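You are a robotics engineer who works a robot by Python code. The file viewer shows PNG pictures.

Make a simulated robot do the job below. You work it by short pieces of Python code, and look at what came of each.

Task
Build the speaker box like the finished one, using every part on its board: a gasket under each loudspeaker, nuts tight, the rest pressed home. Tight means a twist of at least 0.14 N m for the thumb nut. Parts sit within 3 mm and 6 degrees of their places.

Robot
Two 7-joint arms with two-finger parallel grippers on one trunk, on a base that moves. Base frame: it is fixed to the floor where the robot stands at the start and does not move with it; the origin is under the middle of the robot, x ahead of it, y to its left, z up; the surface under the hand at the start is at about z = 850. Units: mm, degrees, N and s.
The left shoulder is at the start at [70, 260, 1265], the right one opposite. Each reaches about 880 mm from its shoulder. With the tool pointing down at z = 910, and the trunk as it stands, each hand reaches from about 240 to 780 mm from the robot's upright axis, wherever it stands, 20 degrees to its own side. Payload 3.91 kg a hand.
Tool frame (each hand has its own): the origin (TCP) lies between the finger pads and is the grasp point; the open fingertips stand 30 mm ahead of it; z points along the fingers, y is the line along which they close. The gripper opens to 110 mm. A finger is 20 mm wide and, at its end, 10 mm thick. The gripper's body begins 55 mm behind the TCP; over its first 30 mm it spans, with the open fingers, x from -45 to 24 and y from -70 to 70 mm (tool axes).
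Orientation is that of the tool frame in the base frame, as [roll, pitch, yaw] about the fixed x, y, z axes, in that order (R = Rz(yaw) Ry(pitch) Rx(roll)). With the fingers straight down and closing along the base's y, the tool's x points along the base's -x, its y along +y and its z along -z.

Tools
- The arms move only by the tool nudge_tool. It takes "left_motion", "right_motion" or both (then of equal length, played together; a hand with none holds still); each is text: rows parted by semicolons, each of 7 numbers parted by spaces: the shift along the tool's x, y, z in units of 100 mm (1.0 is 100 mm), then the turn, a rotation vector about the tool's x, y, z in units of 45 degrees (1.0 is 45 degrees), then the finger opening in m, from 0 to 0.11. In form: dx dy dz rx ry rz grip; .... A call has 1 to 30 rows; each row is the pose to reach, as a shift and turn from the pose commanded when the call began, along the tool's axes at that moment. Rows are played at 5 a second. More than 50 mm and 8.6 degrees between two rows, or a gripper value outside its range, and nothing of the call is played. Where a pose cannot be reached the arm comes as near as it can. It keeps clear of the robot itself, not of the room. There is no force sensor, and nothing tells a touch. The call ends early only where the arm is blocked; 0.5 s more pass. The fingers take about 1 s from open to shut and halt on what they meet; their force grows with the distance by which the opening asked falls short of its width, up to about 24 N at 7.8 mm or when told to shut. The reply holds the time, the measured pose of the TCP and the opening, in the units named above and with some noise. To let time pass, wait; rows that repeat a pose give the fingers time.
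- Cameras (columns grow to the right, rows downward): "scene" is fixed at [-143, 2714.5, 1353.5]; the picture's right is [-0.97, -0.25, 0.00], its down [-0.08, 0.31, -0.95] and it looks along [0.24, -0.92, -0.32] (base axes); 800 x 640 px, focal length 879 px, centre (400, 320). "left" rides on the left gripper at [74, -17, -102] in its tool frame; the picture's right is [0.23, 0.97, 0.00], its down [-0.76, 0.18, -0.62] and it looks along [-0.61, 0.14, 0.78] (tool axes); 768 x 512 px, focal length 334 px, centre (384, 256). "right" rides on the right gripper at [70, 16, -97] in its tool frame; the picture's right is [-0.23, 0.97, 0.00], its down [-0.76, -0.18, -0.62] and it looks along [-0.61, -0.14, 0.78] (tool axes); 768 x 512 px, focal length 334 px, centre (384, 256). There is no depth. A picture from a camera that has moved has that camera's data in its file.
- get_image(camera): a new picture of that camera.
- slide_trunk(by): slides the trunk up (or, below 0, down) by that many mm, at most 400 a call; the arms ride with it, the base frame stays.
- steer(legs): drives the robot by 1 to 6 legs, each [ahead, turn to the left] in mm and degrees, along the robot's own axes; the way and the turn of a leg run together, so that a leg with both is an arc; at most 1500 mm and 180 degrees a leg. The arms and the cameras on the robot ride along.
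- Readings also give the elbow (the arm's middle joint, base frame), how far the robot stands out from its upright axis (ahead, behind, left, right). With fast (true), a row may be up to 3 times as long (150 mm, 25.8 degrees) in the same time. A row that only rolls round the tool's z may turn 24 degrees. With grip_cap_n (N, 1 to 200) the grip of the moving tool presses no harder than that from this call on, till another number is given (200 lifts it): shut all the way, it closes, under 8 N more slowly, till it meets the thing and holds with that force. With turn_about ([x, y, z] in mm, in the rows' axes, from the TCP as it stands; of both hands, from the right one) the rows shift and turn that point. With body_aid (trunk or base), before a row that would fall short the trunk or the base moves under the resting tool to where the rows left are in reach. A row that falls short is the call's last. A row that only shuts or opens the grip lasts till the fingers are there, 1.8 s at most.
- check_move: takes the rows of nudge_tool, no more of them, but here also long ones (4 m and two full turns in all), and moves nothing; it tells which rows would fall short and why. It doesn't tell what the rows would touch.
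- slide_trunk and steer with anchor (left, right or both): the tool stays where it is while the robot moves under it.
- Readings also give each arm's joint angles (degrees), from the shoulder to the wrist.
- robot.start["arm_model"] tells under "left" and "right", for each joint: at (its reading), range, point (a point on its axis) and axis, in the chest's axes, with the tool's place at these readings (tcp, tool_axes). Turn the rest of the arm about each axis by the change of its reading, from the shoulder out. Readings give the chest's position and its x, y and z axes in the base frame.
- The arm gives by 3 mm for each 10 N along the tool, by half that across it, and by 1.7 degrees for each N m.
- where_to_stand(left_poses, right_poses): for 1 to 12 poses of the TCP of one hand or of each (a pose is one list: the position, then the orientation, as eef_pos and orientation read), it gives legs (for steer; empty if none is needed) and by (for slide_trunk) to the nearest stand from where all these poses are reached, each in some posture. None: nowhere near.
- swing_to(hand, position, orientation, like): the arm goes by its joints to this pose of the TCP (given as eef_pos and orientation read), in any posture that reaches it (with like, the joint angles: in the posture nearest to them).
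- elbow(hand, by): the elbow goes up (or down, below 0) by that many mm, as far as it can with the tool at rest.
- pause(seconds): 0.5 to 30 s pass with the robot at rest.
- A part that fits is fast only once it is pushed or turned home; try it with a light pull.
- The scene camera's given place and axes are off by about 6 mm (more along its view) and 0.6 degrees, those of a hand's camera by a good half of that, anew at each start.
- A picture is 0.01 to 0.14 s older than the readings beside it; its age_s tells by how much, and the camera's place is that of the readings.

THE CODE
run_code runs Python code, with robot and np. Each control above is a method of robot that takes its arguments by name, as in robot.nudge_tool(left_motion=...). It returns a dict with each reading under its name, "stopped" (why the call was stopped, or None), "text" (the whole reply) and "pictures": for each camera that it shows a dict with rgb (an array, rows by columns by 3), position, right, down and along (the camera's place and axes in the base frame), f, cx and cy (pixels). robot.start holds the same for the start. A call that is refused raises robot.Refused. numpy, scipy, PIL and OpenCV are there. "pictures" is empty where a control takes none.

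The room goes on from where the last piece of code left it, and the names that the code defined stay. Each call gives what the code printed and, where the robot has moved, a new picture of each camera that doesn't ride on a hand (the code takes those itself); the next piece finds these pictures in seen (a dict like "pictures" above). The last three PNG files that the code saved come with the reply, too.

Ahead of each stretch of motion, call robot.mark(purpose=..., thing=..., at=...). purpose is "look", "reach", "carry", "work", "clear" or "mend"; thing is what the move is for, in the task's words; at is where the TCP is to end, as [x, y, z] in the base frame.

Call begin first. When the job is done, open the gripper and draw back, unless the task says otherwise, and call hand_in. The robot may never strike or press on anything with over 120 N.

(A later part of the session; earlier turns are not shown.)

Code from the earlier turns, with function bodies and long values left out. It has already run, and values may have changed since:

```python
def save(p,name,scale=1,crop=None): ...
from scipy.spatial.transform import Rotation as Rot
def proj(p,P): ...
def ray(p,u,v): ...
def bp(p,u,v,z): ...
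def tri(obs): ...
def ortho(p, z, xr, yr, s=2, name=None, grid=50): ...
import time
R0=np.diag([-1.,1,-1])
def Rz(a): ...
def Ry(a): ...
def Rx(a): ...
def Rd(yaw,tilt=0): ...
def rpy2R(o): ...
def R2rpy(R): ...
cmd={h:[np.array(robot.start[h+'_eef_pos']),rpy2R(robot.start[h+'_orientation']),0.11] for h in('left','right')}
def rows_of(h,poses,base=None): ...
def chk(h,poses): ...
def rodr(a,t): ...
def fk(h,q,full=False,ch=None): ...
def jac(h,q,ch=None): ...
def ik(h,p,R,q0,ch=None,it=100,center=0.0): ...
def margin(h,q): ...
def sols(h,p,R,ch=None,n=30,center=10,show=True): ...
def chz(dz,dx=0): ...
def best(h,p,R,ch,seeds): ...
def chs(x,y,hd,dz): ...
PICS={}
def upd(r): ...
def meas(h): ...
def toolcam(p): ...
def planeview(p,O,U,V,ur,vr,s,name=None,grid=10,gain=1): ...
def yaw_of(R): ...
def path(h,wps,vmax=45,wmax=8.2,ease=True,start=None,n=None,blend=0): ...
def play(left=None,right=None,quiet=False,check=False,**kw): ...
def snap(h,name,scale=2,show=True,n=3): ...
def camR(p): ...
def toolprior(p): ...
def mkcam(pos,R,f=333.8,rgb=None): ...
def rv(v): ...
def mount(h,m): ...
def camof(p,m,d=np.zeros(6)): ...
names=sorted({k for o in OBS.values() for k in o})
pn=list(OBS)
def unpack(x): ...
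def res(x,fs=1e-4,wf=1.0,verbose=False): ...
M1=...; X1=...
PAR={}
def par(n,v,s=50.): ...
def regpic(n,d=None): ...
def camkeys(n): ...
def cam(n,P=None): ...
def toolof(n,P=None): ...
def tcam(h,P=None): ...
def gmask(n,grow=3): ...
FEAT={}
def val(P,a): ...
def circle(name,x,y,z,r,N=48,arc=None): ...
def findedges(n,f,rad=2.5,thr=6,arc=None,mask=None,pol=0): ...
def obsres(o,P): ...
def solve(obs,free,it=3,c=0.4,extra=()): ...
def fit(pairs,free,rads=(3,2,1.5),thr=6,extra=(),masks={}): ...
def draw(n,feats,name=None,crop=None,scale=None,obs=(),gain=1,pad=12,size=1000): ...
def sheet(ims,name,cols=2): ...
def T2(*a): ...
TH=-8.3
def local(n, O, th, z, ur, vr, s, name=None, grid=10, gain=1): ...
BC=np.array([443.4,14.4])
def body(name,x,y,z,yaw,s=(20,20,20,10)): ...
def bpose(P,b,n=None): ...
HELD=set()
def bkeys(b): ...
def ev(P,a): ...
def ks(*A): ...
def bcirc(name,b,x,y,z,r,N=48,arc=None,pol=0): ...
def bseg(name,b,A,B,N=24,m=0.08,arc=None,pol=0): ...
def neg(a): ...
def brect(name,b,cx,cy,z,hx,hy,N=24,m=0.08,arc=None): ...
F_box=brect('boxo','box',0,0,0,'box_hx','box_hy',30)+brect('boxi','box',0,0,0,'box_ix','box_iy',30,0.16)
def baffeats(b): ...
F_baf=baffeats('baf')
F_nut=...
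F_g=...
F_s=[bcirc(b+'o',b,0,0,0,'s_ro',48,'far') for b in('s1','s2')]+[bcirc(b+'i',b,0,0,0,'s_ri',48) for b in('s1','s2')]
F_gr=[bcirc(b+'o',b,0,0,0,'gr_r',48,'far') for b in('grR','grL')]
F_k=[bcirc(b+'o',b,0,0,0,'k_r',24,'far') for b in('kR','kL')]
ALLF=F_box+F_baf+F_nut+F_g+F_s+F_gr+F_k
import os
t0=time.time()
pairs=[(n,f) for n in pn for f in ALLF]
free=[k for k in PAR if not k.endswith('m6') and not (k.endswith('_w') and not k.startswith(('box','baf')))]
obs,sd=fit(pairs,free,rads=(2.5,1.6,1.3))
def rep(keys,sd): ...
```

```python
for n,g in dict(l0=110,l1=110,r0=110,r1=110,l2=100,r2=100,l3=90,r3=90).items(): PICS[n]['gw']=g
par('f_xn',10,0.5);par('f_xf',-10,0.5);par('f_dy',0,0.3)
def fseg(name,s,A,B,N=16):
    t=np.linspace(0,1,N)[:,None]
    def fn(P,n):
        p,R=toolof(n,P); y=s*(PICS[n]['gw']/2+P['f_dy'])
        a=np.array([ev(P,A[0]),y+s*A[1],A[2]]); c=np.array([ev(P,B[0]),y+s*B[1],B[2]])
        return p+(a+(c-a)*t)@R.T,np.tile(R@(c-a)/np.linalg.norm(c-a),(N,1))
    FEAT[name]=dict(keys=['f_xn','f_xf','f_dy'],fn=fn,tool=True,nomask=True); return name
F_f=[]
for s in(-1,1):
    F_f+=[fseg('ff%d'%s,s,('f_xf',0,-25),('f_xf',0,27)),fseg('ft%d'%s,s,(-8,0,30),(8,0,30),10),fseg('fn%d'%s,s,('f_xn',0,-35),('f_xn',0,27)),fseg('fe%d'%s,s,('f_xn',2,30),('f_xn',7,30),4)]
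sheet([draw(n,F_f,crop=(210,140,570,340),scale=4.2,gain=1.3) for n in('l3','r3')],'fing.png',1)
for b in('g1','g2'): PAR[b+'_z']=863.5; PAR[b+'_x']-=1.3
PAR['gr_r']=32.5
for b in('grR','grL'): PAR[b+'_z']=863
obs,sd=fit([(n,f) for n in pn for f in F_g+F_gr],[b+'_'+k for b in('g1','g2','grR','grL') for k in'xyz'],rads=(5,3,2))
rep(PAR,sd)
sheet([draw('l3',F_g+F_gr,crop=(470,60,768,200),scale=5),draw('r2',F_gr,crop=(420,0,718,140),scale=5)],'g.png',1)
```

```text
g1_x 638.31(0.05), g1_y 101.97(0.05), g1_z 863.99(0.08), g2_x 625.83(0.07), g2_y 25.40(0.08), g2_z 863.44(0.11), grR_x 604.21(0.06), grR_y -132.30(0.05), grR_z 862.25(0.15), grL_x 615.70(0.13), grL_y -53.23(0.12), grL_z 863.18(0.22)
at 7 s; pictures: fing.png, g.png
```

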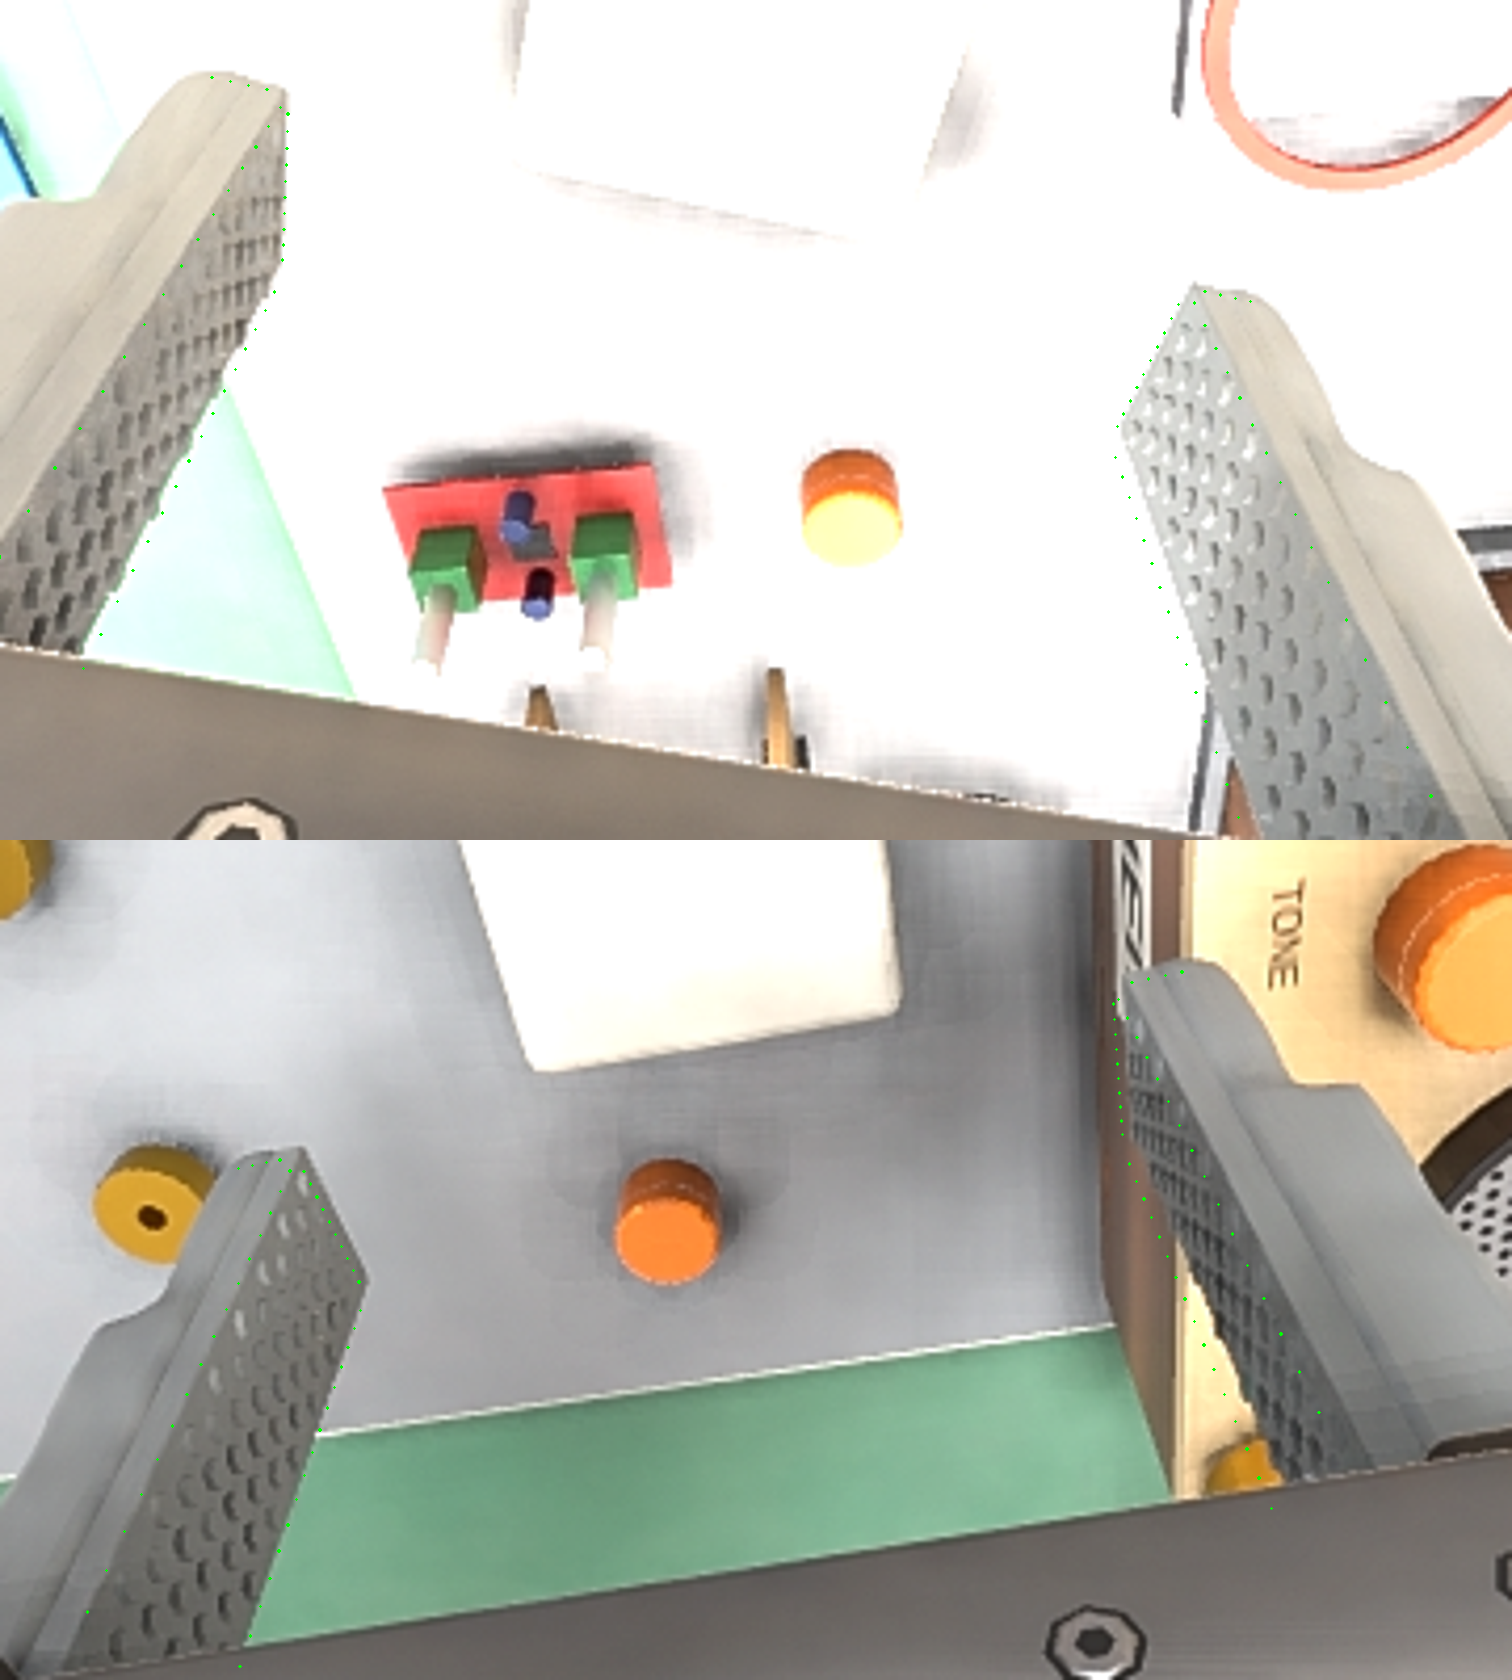

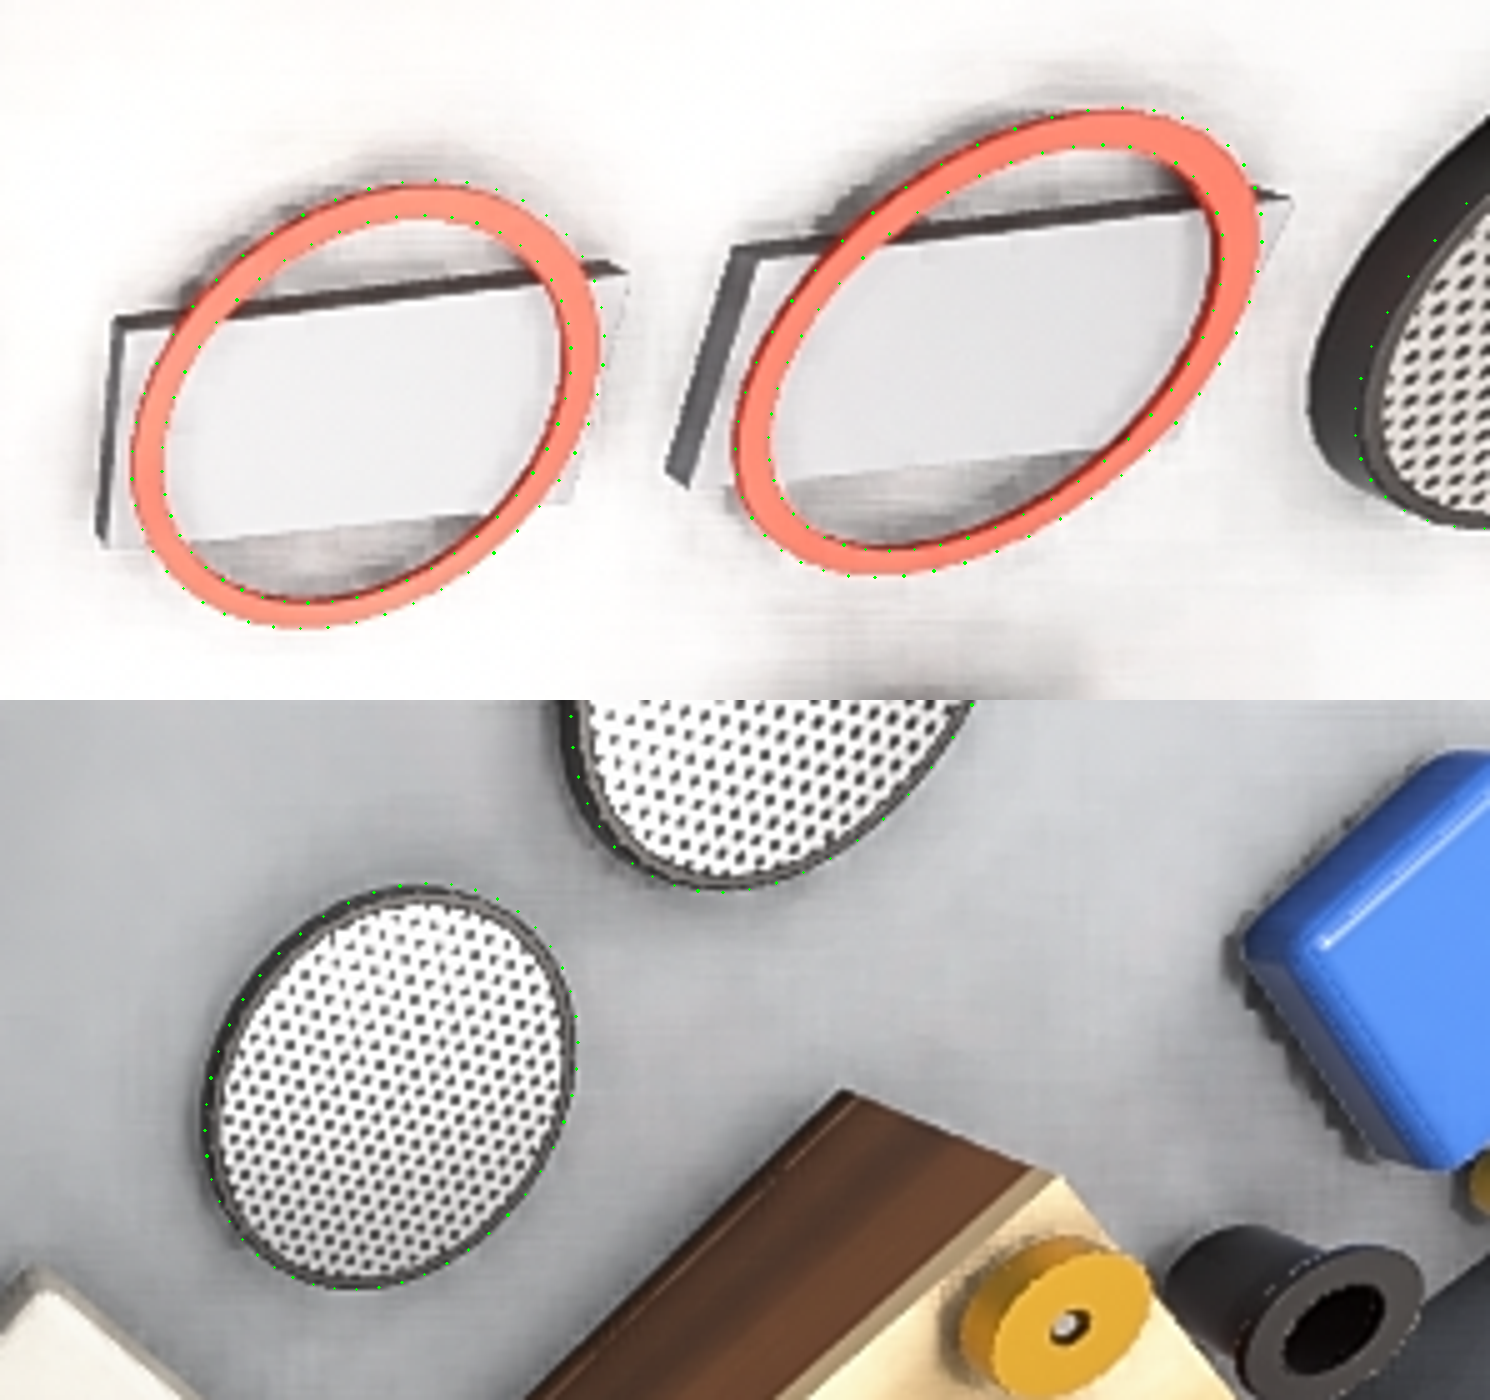

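```python
_fe=findedges
def findedges(n,f,rad=2.5,thr=6,arc=None,mask=None,pol=0):
    p=PICS[n]
    if FEAT[f].get('nomask'):
        if 'mask' not in p: p['mask']=gmask(n)
        m=p['mask']; p['mask']=np.zeros_like(m)
        try: return _fe(n,f,rad,thr,arc,mask,pol)
        finally: p['mask']=m
    return _fe(n,f,rad,thr,arc,mask,pol)
F_f=[f for f in F_f if f.startswith(('ff','ft'))]
for s in(-1,1): fseg('ff%d'%s,s,('f_xf',0,-12),('f_xf',0,27),12)
# wadding
par('w_hx',31,3);par('w_hy',24,3)
body('wR',591.4,-215.2,876,-7.5); body('wL',662,201,876,63)
F_w={b:brect(b+'t',b,0,0,0,'w_hx','w_hy',16,0.15,'far') for b in('wR','wL')}
for h in('left','right'):
    for i in range(3): PAR[h+'_m%d'%i]=M1[h][i]
ALLF=F_box+F_baf+F_nut+F_g+F_s+F_gr+F_k
pairs=[(n,f) for n in pn for f in ALLF+F_f]
free=[k for k in PAR if not k.endswith('m6') and not k.startswith(('w','f_xn')) and not (k.endswith('_w') and not k.startswith(('box','baf')))]
obs,sd=fit(pairs,free,rads=(3,2,1.5,1.3))
rep([k for k in free if '_d' not in k or k=='f_dy'],sd)
for n in pn: print(n,np.round([PAR[n+'_d%d'%i] for i in range(6)],2),'rms',np.round(np.median(np.abs(np.concatenate([o['r'] for o in obs if o['n']==n]))),2),[round(float(np.median(o['r'])),1) for o in obs if o['n']==n and o['f'] in F_f])
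obs,sd=fit([(n,f) for n in pn for f in F_w['wR']+F_w['wL']],bkeys('wR')+bkeys('wL')+['w_hx','w_hy'],rads=(3,2,1.5),thr=3)
rep(PAR,sd)
sheet([draw('l3',F_w['wL'],obs=obs,size=700,pad=20),draw('r3',F_w['wR'],obs=obs,size=700,pad=20),draw('l2',F_w['wL'],obs=obs,size=700,pad=20),draw('r2',F_w['wR'],obs=obs,size=700,pad=20)],'w.png',2)
print('board',T2('r0',(598,183),'r2',(293,170),'r3',(304,600)))
```

```text
left_m0 -1.94(0.29), left_m1 1.21(0.16), left_m2 4.50(0.32), left_m3 -0.19(0.05), left_m4 -0.45(0.06), left_m5 -0.14(0.03), right_m0 9.51(0.31), right_m1 3.80(0.18), right_m2 -10.88(0.35), right_m3 -0.05(0.06), right_m4 -0.05(0.06), right_m5 -0.08(0.03), box_x 443.25(0.27), box_y 14.78(0.24), box_z 919.78(0.49), box_w -8.43(0.05), box_hx 57.77(0.06), box_hy 119.91(0.12), box_ix 50.23(0.06), box_iy 112.31(0.12), baf_x 774.63(0.53), baf_y 157.23(0.40), baf_z 879.18(0.67), baf_w -8.52(0.07), bf_sy 67.79(0.14), bf_sr 24.96(0.07), bf_px 26.00(0.13), bf_pr 10.64(0.07), bf_kx -26.87(0.14), bf_ky 15.96(0.11), bf_kr 3.76(0.08), bf_cx 44.76(0.26), bf_cy 106.76(0.24), bf_cr 2.64(0.05), nut_r 10.74(0.04), nut_ri 2.62(0.04), nA_x 409.04(0.32), nA_y -162.58(0.30), nA_z 870.19(0.57), nB_x 472.96(0.33), nB_y -243.03(0.36), nB_z 870.03(0.58), nC_x 483.38(0.31), nC_y -173.56(0.30), nC_z 870.44(0.57), nD_x 797.60(1.05), nD_y -37.99(0.45), nD_z 871.10(1.10), g_ro 28.87(0.06), g_ri 25.03(0.05), g1_x 638.48(0.33), g1_y 101.88(0.31), g1_z 867.42(0.55), g2_x 626.24(0.33), g2_y 25.37(0.29), g2_z 867.20(0.55), s_ro 29.02(0.05), s_ri 24.72(0.04), s1_x 441.76(0.32), s1_y 200.29(0.33), s1_z 889.35(0.53), s2_x 547.65(0.29), s2_y 25.63(0.26), s2_z 889.19(0.52), gr_r 30.84(0.09), grR_x 604.69(0.35), grR_y -131.61(0.30), grR_z 866.22(0.68), grL_x 614.88(0.35), grL_y -52.37(0.32), grL_z 868.91(0.64), k_r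 9.90(0.10), kR_x 564.07(0.37), kR_y -279.02(0.44), kR_z 871.29(0.67), kL_x 562.62(0.34), kL_y 204.14(0.36), kL_z 872.47(0.58), f_xf -9.96(0.30), f_dy 0.92(0.13)
l0 [-0.98 -0.44  0.04  0.08  0.    0.01] rms 0.12 [0.0, 0.4, -0.0, -0.1]
l1 [ 0.99  0.37 -0.37 -0.03  0.    0.  ] rms 0.16 [0.0, 0.0, -0.0, -0.0]
r0 [-0.78  0.32  0.23  0.06 -0.04  0.01] rms 0.12 [-0.0, 0.0, 0.1, -0.1]
r1 [ 0.78  0.01  0.22 -0.05 -0.   -0.02] rms 0.13 [0.1, 0.0, 0.1, 0.2]
l2 [-0.36  0.29  0.37  0.06  0.04 -0.06] rms 0.09 [-0.0, -0.1, -0.1, 0.0]
r2 [ 0.3   0.27  0.11  0.01 -0.01 -0.08] rms 0.11 [-0.0, -0.0, -0.2, 0.0]
l3 [ 0.01 -0.73 -0.55  0.02 -0.08  0.03] rms 0.15 [-0.8, -1.1, 0.9, 1.1]
r3 [ 0.04 -0.09 -0.1   0.03 -0.04  0.1 ] rms 0.1 [-0.0, -0.0, -0.1, -0.1]
w_hx 31.53(0.04), w_hy 24.41(0.07), wR_x 591.53(0.05), wR_y -214.78(0.08), wR_z 879.65(0.16), wR_w -8.35(0.18), wL_x 663.83(0.06), wL_y 200.12(0.05), wL_z 881.22(0.14), wL_w 61.79(0.17)
[ 324.3 -291.8  855.6] [[-0.7, 0.7], [-0.5, -0.6], [-0.3, -0.7]]
board [ 324.3205049  -291.77897229  855.56234971]
at 7 s; pictures: w.png
```

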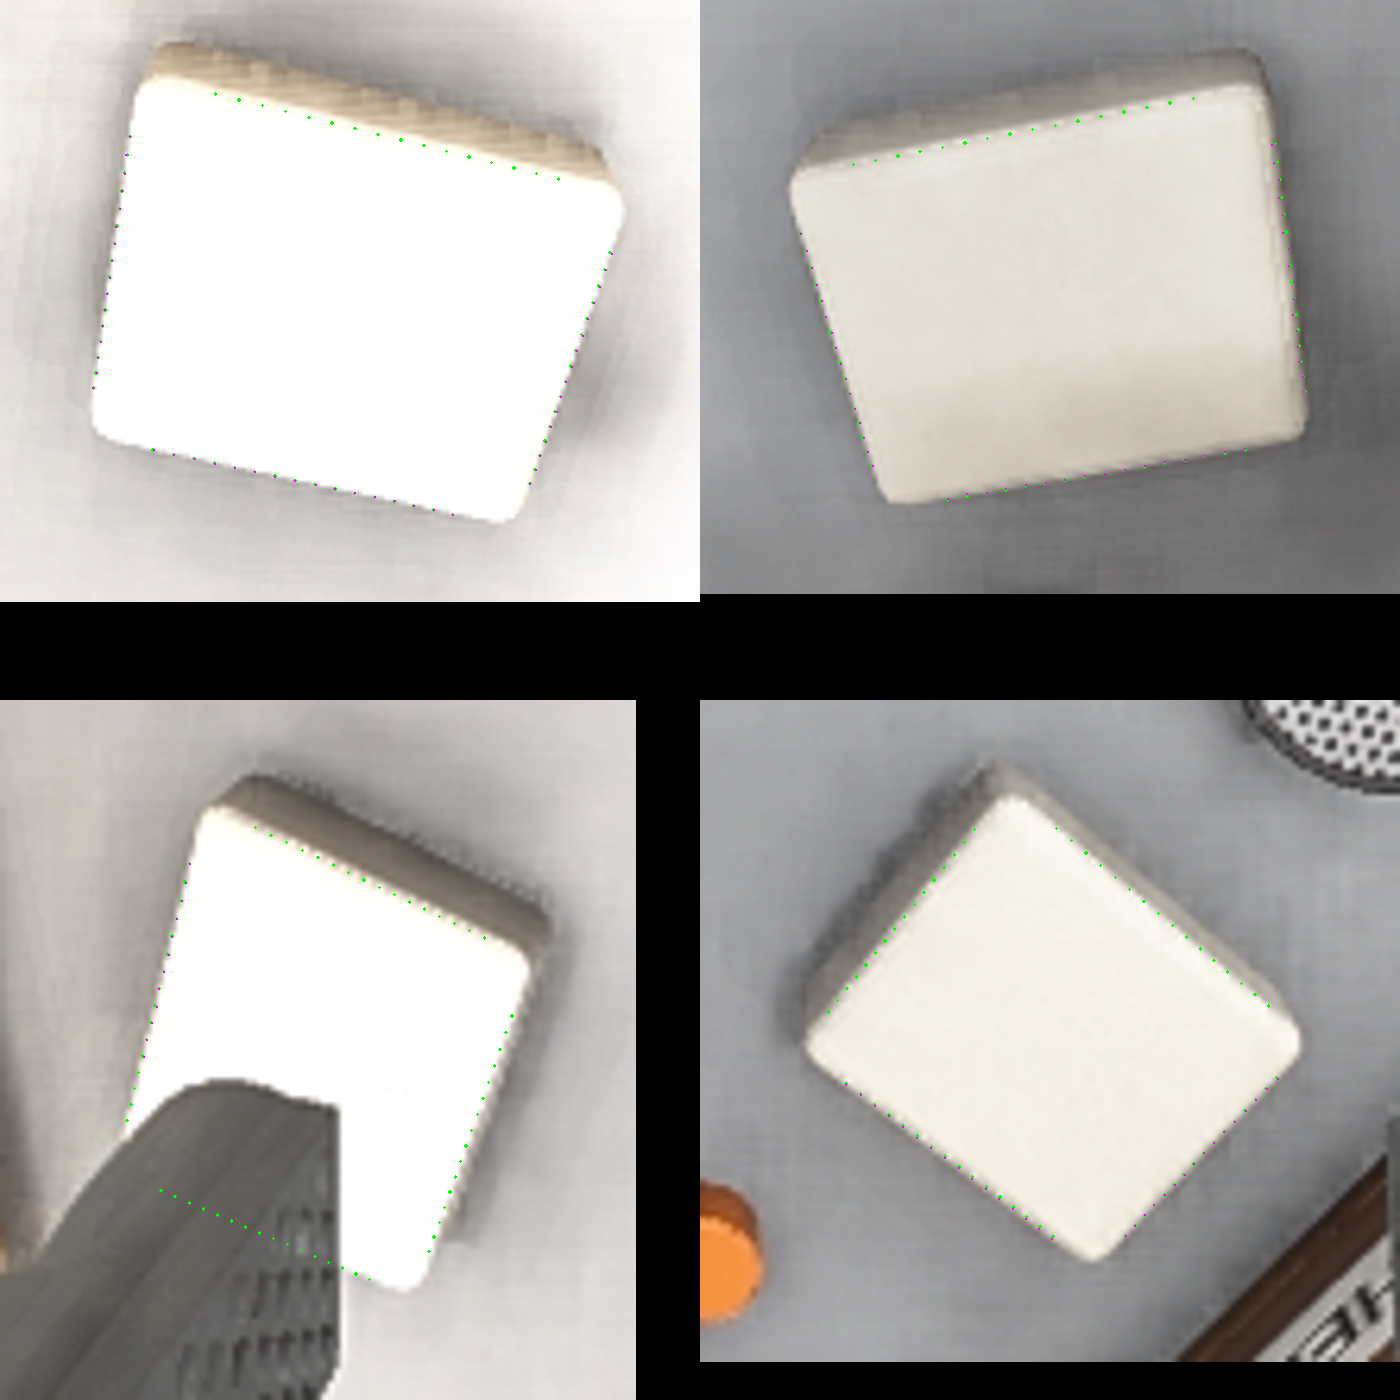

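```python
def anchor(n,rot=True):
    h=PICS[n]['hand']; p,R=toolof(n); print('anchor',h,np.round(p-cmd[h][0],2),np.round(np.degrees(Rot.from_matrix(R@cmd[h][1].T).as_rotvec()),2))
    cmd[h][0]=p.copy()
    if rot: cmd[h][1]=R.copy()
anchor('l3'); anchor('r3')
def hold(rows,g=None,n=1):
    p,R,g0=rows[-1]; return rows+[(p,R,g0 if g is None else g)]*n
GL=np.array([663.8,200.1,898.]); GR=np.array([591.5,-214.8,898.])
Lp=path('left',[(GL+[0,0,35],Rd(151.8),.08),(GL,Rd(151.8),.08)],vmax=30,blend=.5); Rp=path('right',[(GR+[0,0,35],Rd(-98.35),.08),(GR,Rd(-98.35),.08)],vmax=30,n=len(Lp),blend=.5)
robot.mark(purpose='reach',thing='wadding blocks',at=list(GR))
play(hold(Lp,.05),hold(Rp,.05))
def shot(h,n,show=False,k=3):
    p=snap(h,n,show=show,n=k); regpic(n); p['gw']=p['grip']; return p
shot('left','l4',True); shot('right','r4',True)
```

```text
anchor left [ 2.66 -1.72 -0.42] [ 0.05  0.04 -0.1 ]
anchor right [ 1.89  0.74 -1.68] [0.14 0.19 0.15]
left t 9.4 pos [664.  201.5 896.3] err [ 0.2  1.4 -1.7] rot err [0.23 0.22 0.2 ] yaw 152.0 grip 63.1 q [92.0, 19.9, -118.1, 81.7, -63.1, 5.6, -55.3]
right t 9.4 pos [ 591.9 -213.7  899.3] err [0.4 1.1 1.3] rot err [ 0.04  0.3  -0.35] yaw -98.7 grip 62.9 q [94.3, 26.4, -120.2, 101.6, -61.5, -1.5, -97.4]
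at 9 s; pictures: scene, l4.png, r4.png
```

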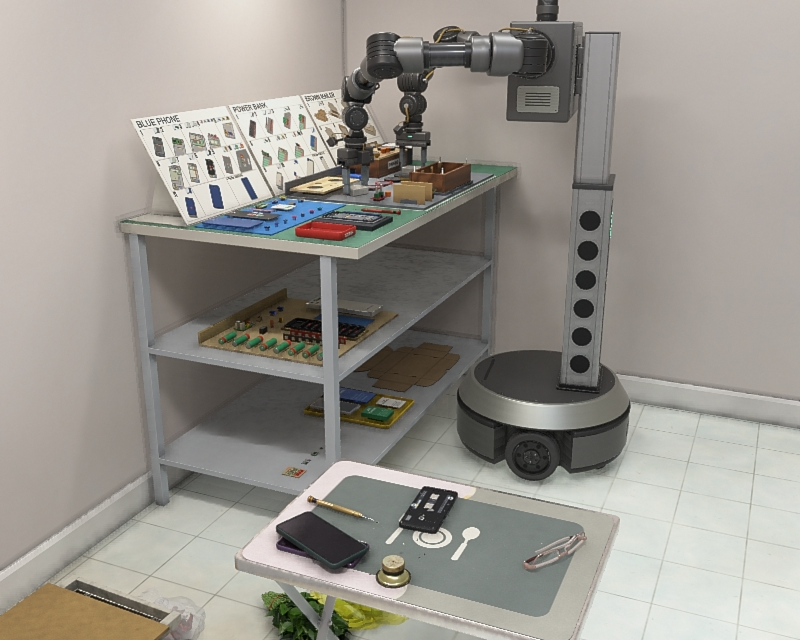

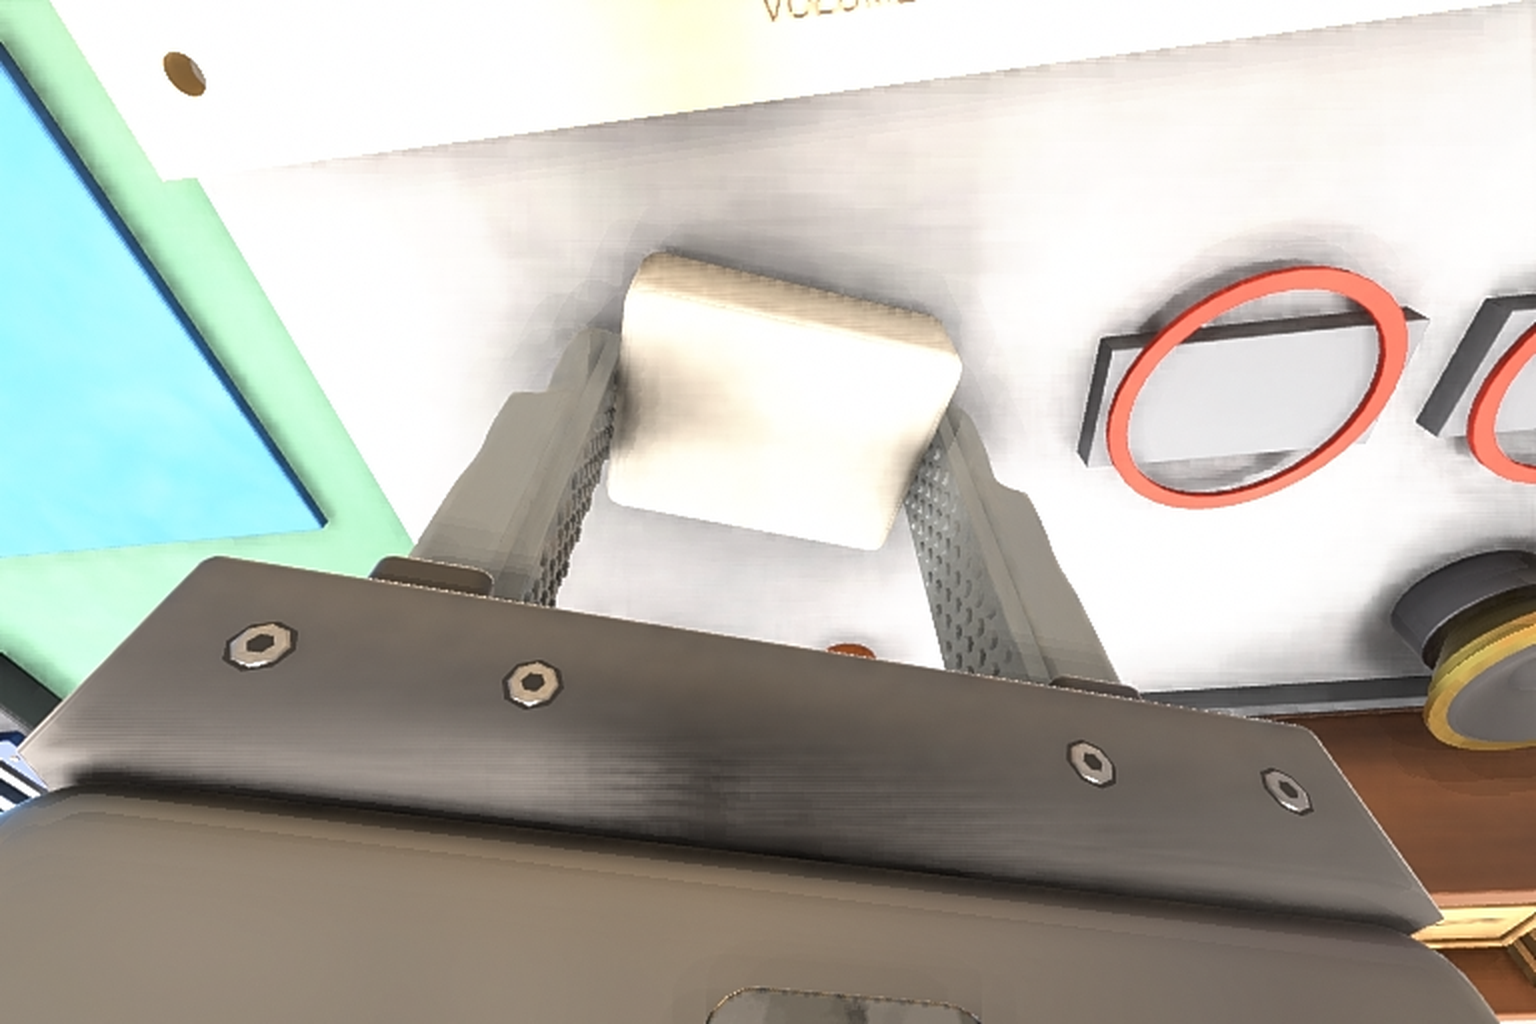

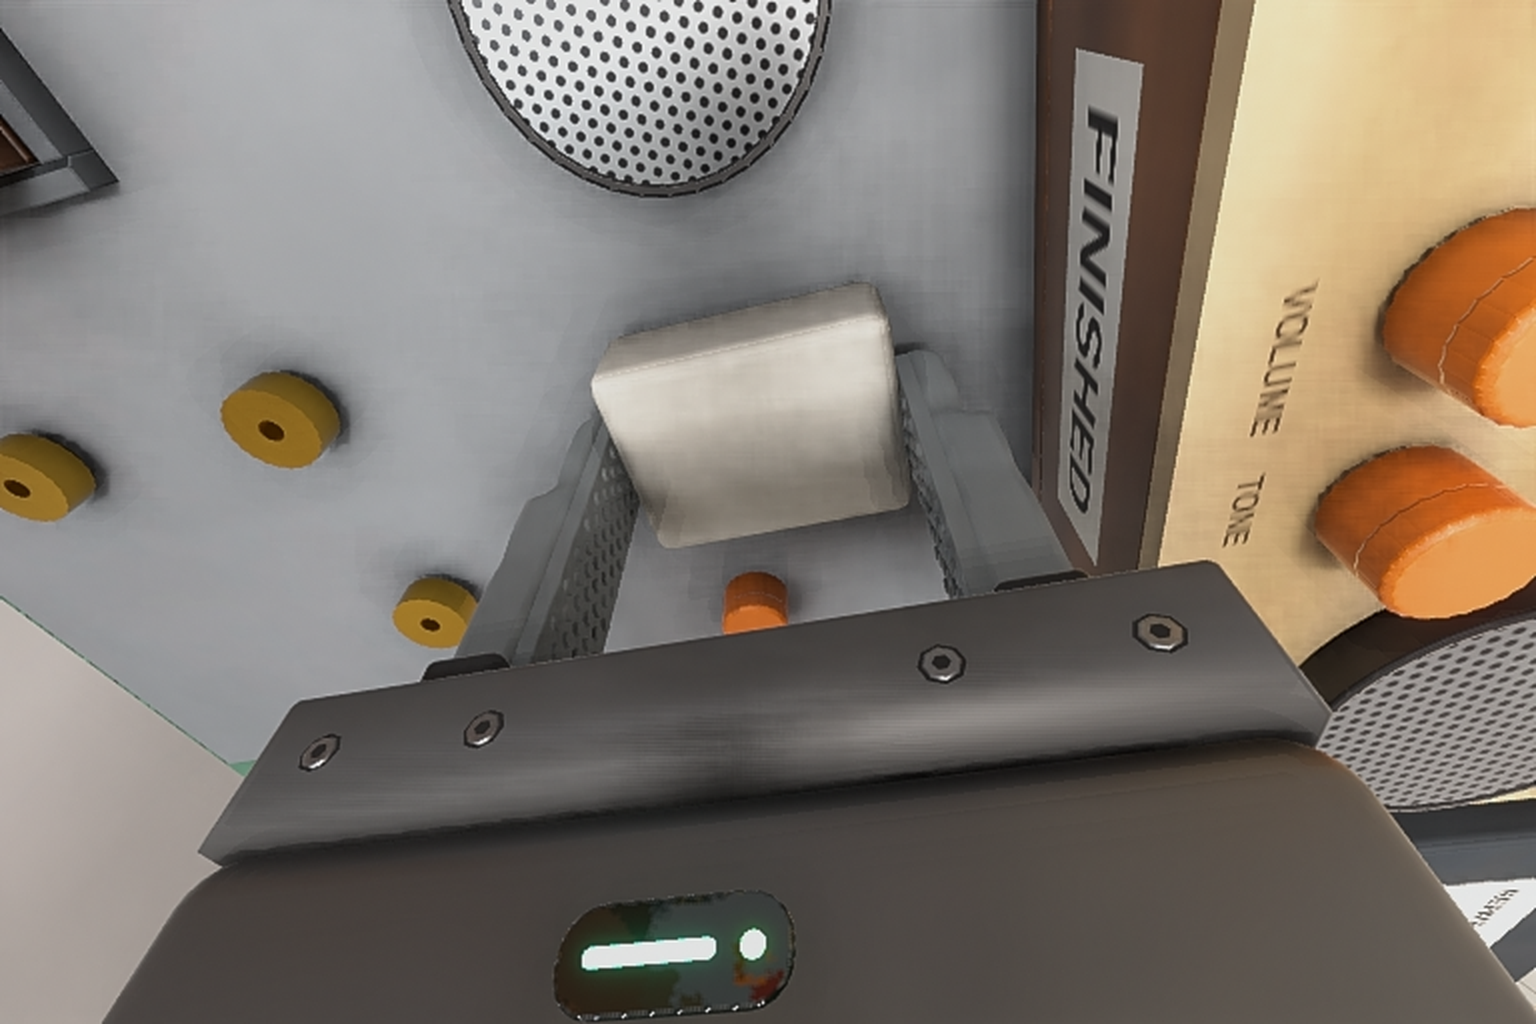

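```python
def B(x,y,z): # box-local x,y; absolute z
    return np.r_[(np.array([PAR['box_x'],PAR['box_y'],0])+Rz(PAR['box_w'])@[x,y,0])[:2],z]
def toB(p): 
    v=Rz(PAR['box_w']).T@(np.asarray(p)-[PAR['box_x'],PAR['box_y'],0]); return v
BW=PAR['box_w']
g=.05
Rp=path('right',[(GR+[-3,0,70],Rd(-98.35),g),(GR+[-35,35,102],Rd(BW-90),g),(B(0,-69.3,1000),Rd(BW-90),g),(B(0,-69.3,926),Rd(BW-90),g)],vmax=35,blend=.7)
Lp=path('left',[(GL+[0,0,55],Rd(151.8),g),([620,200,990],Rd(135),g),([530,190,1000],Rd(BW+90),g)],vmax=35,blend=.7)
print(len(Lp),len(Rp)); print(np.round([r[0] for r in Rp]))
play(Lp,Rp,check=True)
robot.mark(purpose='carry',thing='wadding blocks',at=list(B(0,-69.3,926)))
play(Lp,Rp)
shot('left','l5',True); shot('right','r5',True)
```

```text
12 13
[[ 591. -215.  914.]
 [ 589. -215.  947.]
 [ 581. -206.  974.]
 [ 563. -187.  992.]
 [ 543. -166. 1000.]
 [ 520. -142. 1000.]
 [ 497. -119. 1000.]
 [ 474.  -96. 1000.]
 [ 451.  -72. 1000.]
 [ 436.  -56.  989.]
 [ 433.  -54.  960.]
 [ 433.  -54.  937.]
 [ 433.  -54.  926.]]
check: every row is in reach
left t 12.5 pos [ 530.1  190.5 1000.3] err [0.1 0.5 0.3] rot err [-0.2   0.03  0.33] yaw 81.9 grip 63.1 q [107.0, 27.1, -115.4, 122.5, -67.2, 3.7, -95.5]
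right t 12.5 pos [434.9 -53.9 926.7] err [ 1.8 -0.1  0.7] rot err [ 0.    0.   -0.17] yaw -98.6 grip 62.9 q [94.8, 1.5, -113.6, 124.6, -67.7, -9.1, -50.9]
at 13 s; pictures: scene, l5.png, r5.png
```

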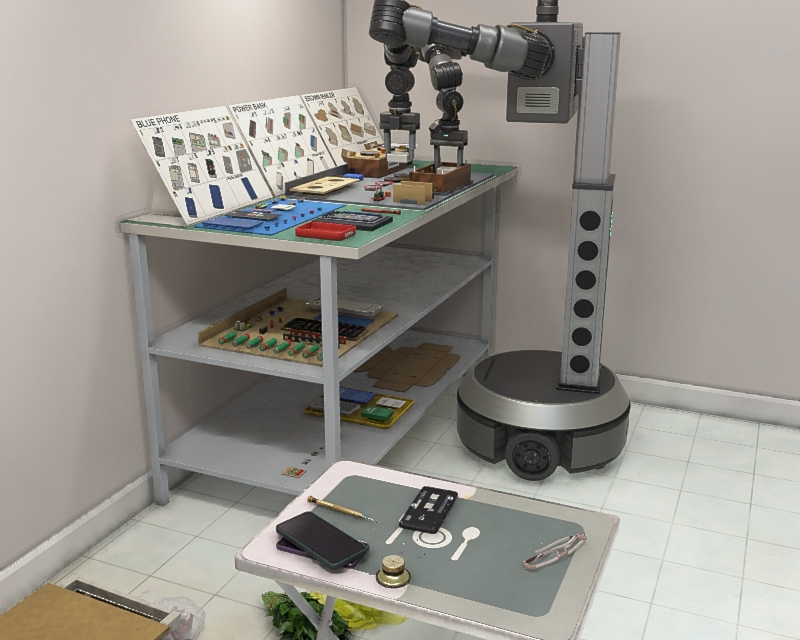

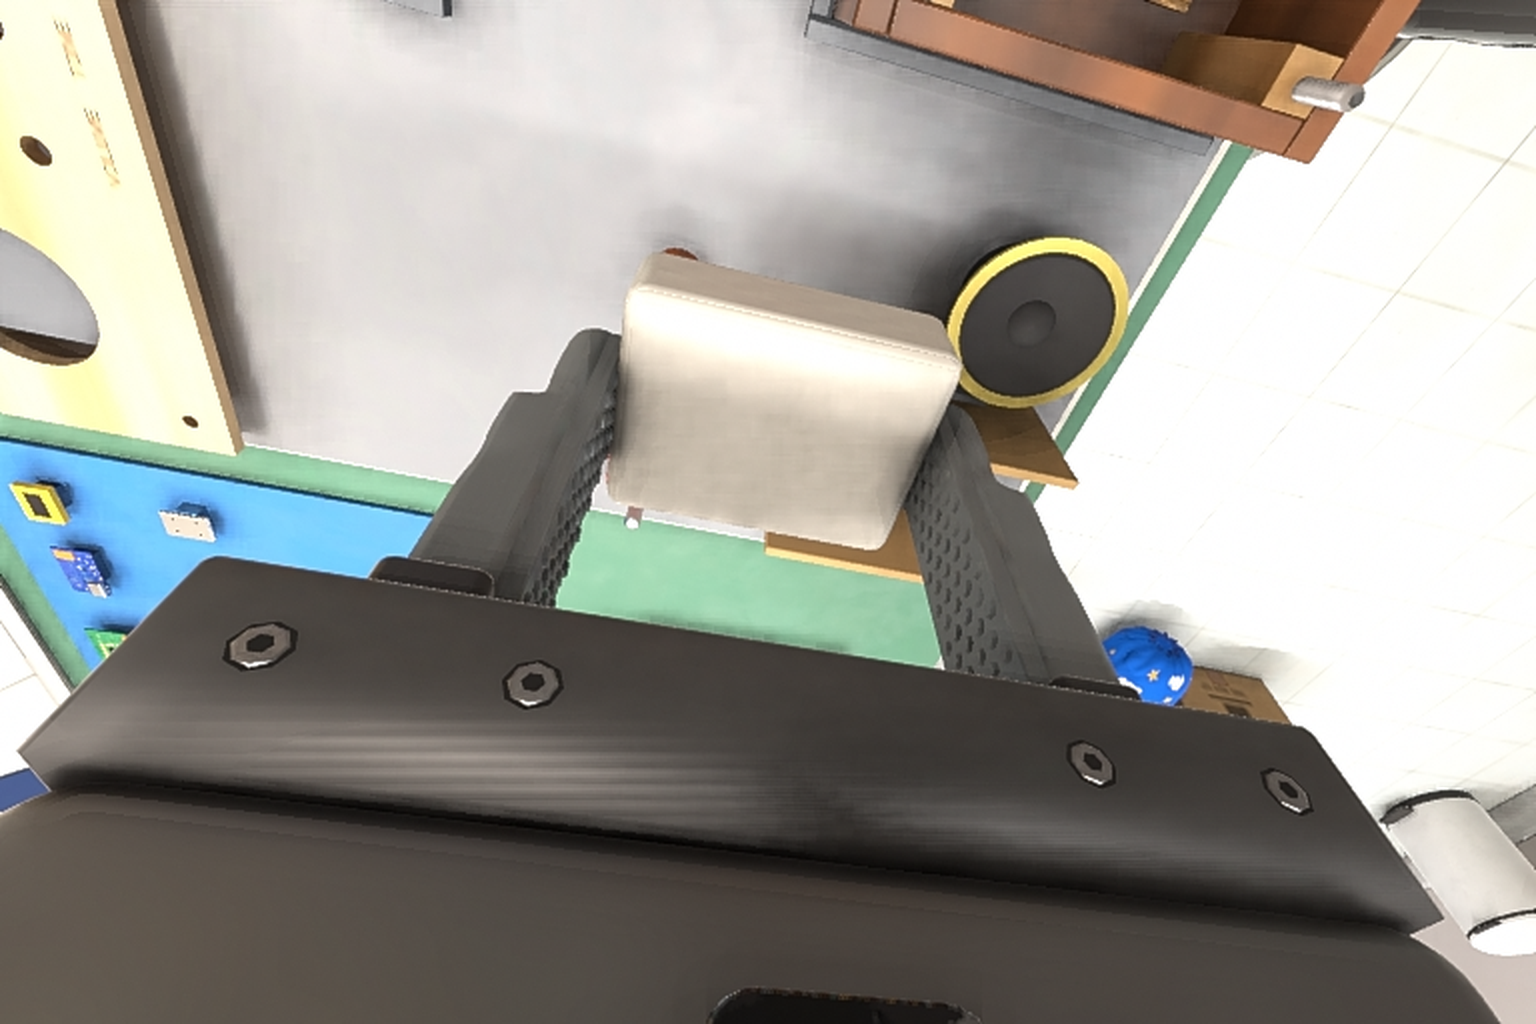

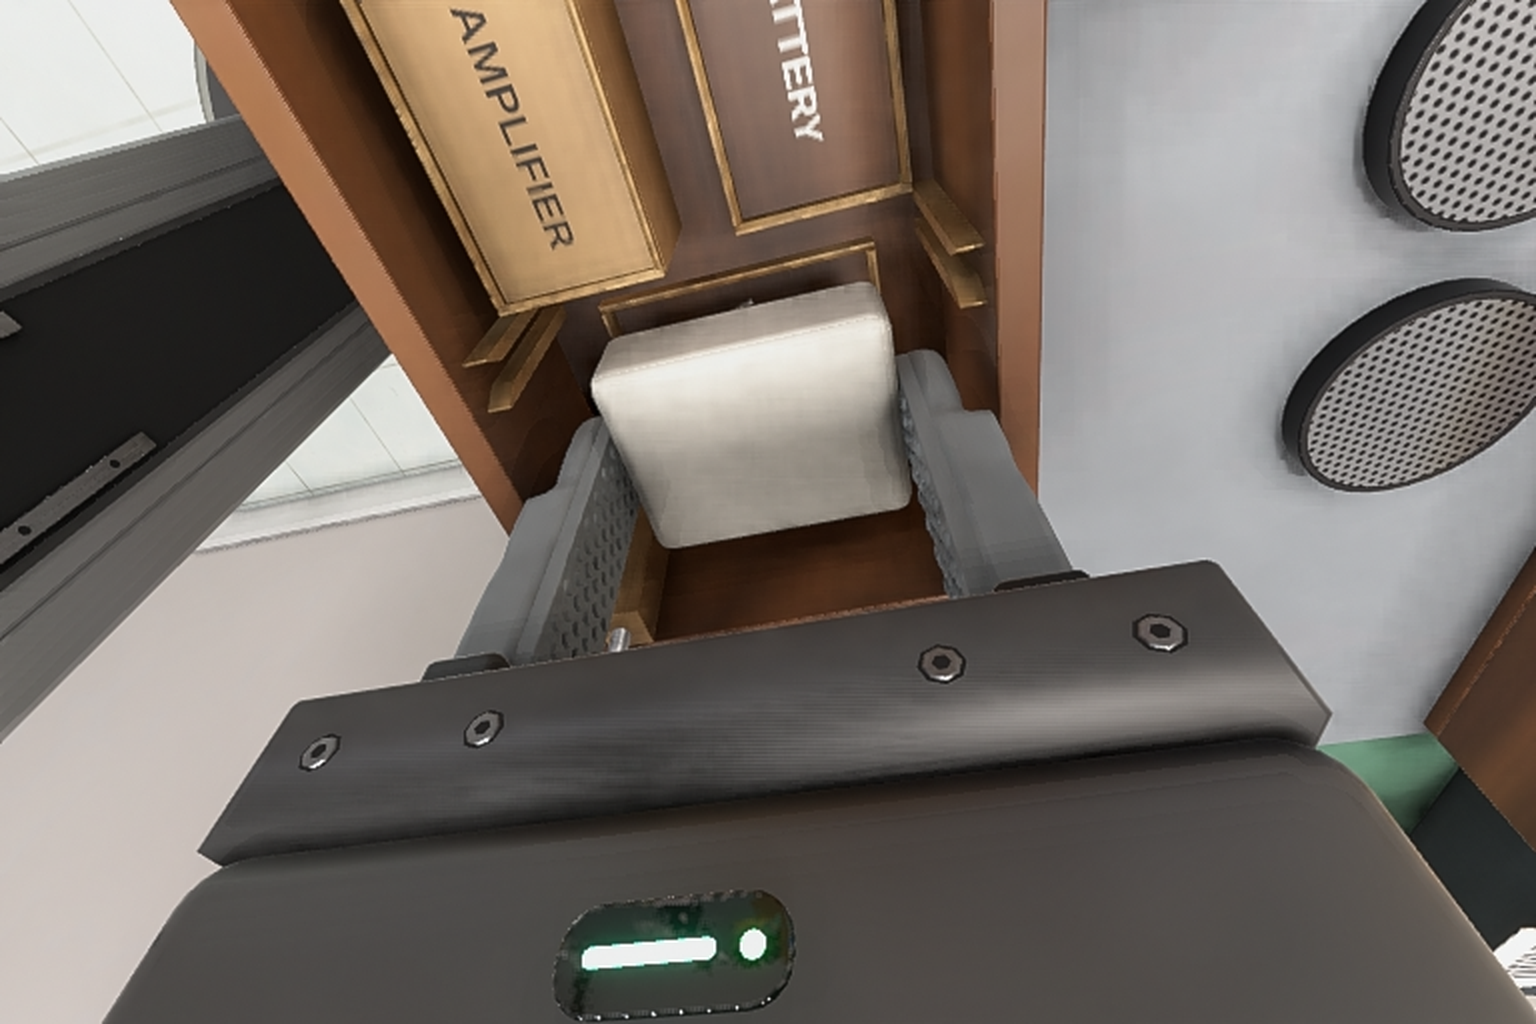

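```python
def dk(n): return [n+'_d%d'%i for i in range(6)]
def locate(n,feats,rads=(5,3,1.5),thr=6,mask=None,extra_free=()):
    obs,sd=fit([(n,f) for f in feats],dk(n)+list(extra_free),rads=rads,thr=thr,masks={n:mask})
    p,R=toolof(n); h=PICS[n]['hand']
    print(n,'d',np.round([PAR[k] for k in dk(n)],2),'sd',np.round([sd[k] for k in dk(n)],2),'res %.2f'%np.median(np.abs(np.concatenate([o['r'] for o in obs]))),'| box-local',np.round(toB(p),2),'yaw %.2f'%(yaw_of(R)-PAR['box_w']),'tilt',np.round(np.degrees(R[:2,2]),2),'| vs cmd',np.round(p-PICS[n]['cmd'][0],2))
    return obs
def blocal(n,z,ur,vr,s,name=None,grid=5,gain=1): return local(n,[PAR['box_x'],PAR['box_y']],PAR['box_w'],z,ur,vr,s,name,grid,gain)
PAR['gr_r']=32.5
obs=locate('r5',F_box)
sheet([blocal('r5',869,(-10,75),(-60,50),9,gain=1.3),blocal('r5',899,(-15,70),(-60,55),9,gain=1.2)],'a.png',2)
# in-hand wadding
for b,n in(('hwR','r5'),('hwL','l5')):
    HELD.add(b); body(b,0,0,-18,90,s=(5,5,5,3))
    F_w[b]=brect(b+'t',b,0,0,0,'w_hx','w_hy',16,0.15,'far')+[bseg(b+'b',b,(-26,'w_hy',-24),(26,'w_hy',-24))]
sheet([planeview(tcam('right')|{'rgb':PICS['r5']['rgb']},[0,0,z],[0,1,0],[-1,0,0],(-45,45),(-40,40),8,grid=5) for z in (19,42)]+[planeview(tcam('left')|{'rgb':PICS['l5']['rgb']},[0,0,z],[0,1,0],[-1,0,0],(-45,45),(-40,40),8,grid=5) for z in (19,42)],'b.png',2)
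```

```text
r5 d [-0.45  0.07 -0.4  -0.05 -0.   -0.04] sd [0.11 0.59 0.07 0.06 0.09 0.04] res 0.14 | box-local [ 8.4000e-01 -6.8890e+01  9.2592e+02] yaw -90.30 tilt [ 0.01 -0.05] | vs cmd [ 0.89  0.29 -0.08]
at 13 s; pictures: a.png, b.png
```

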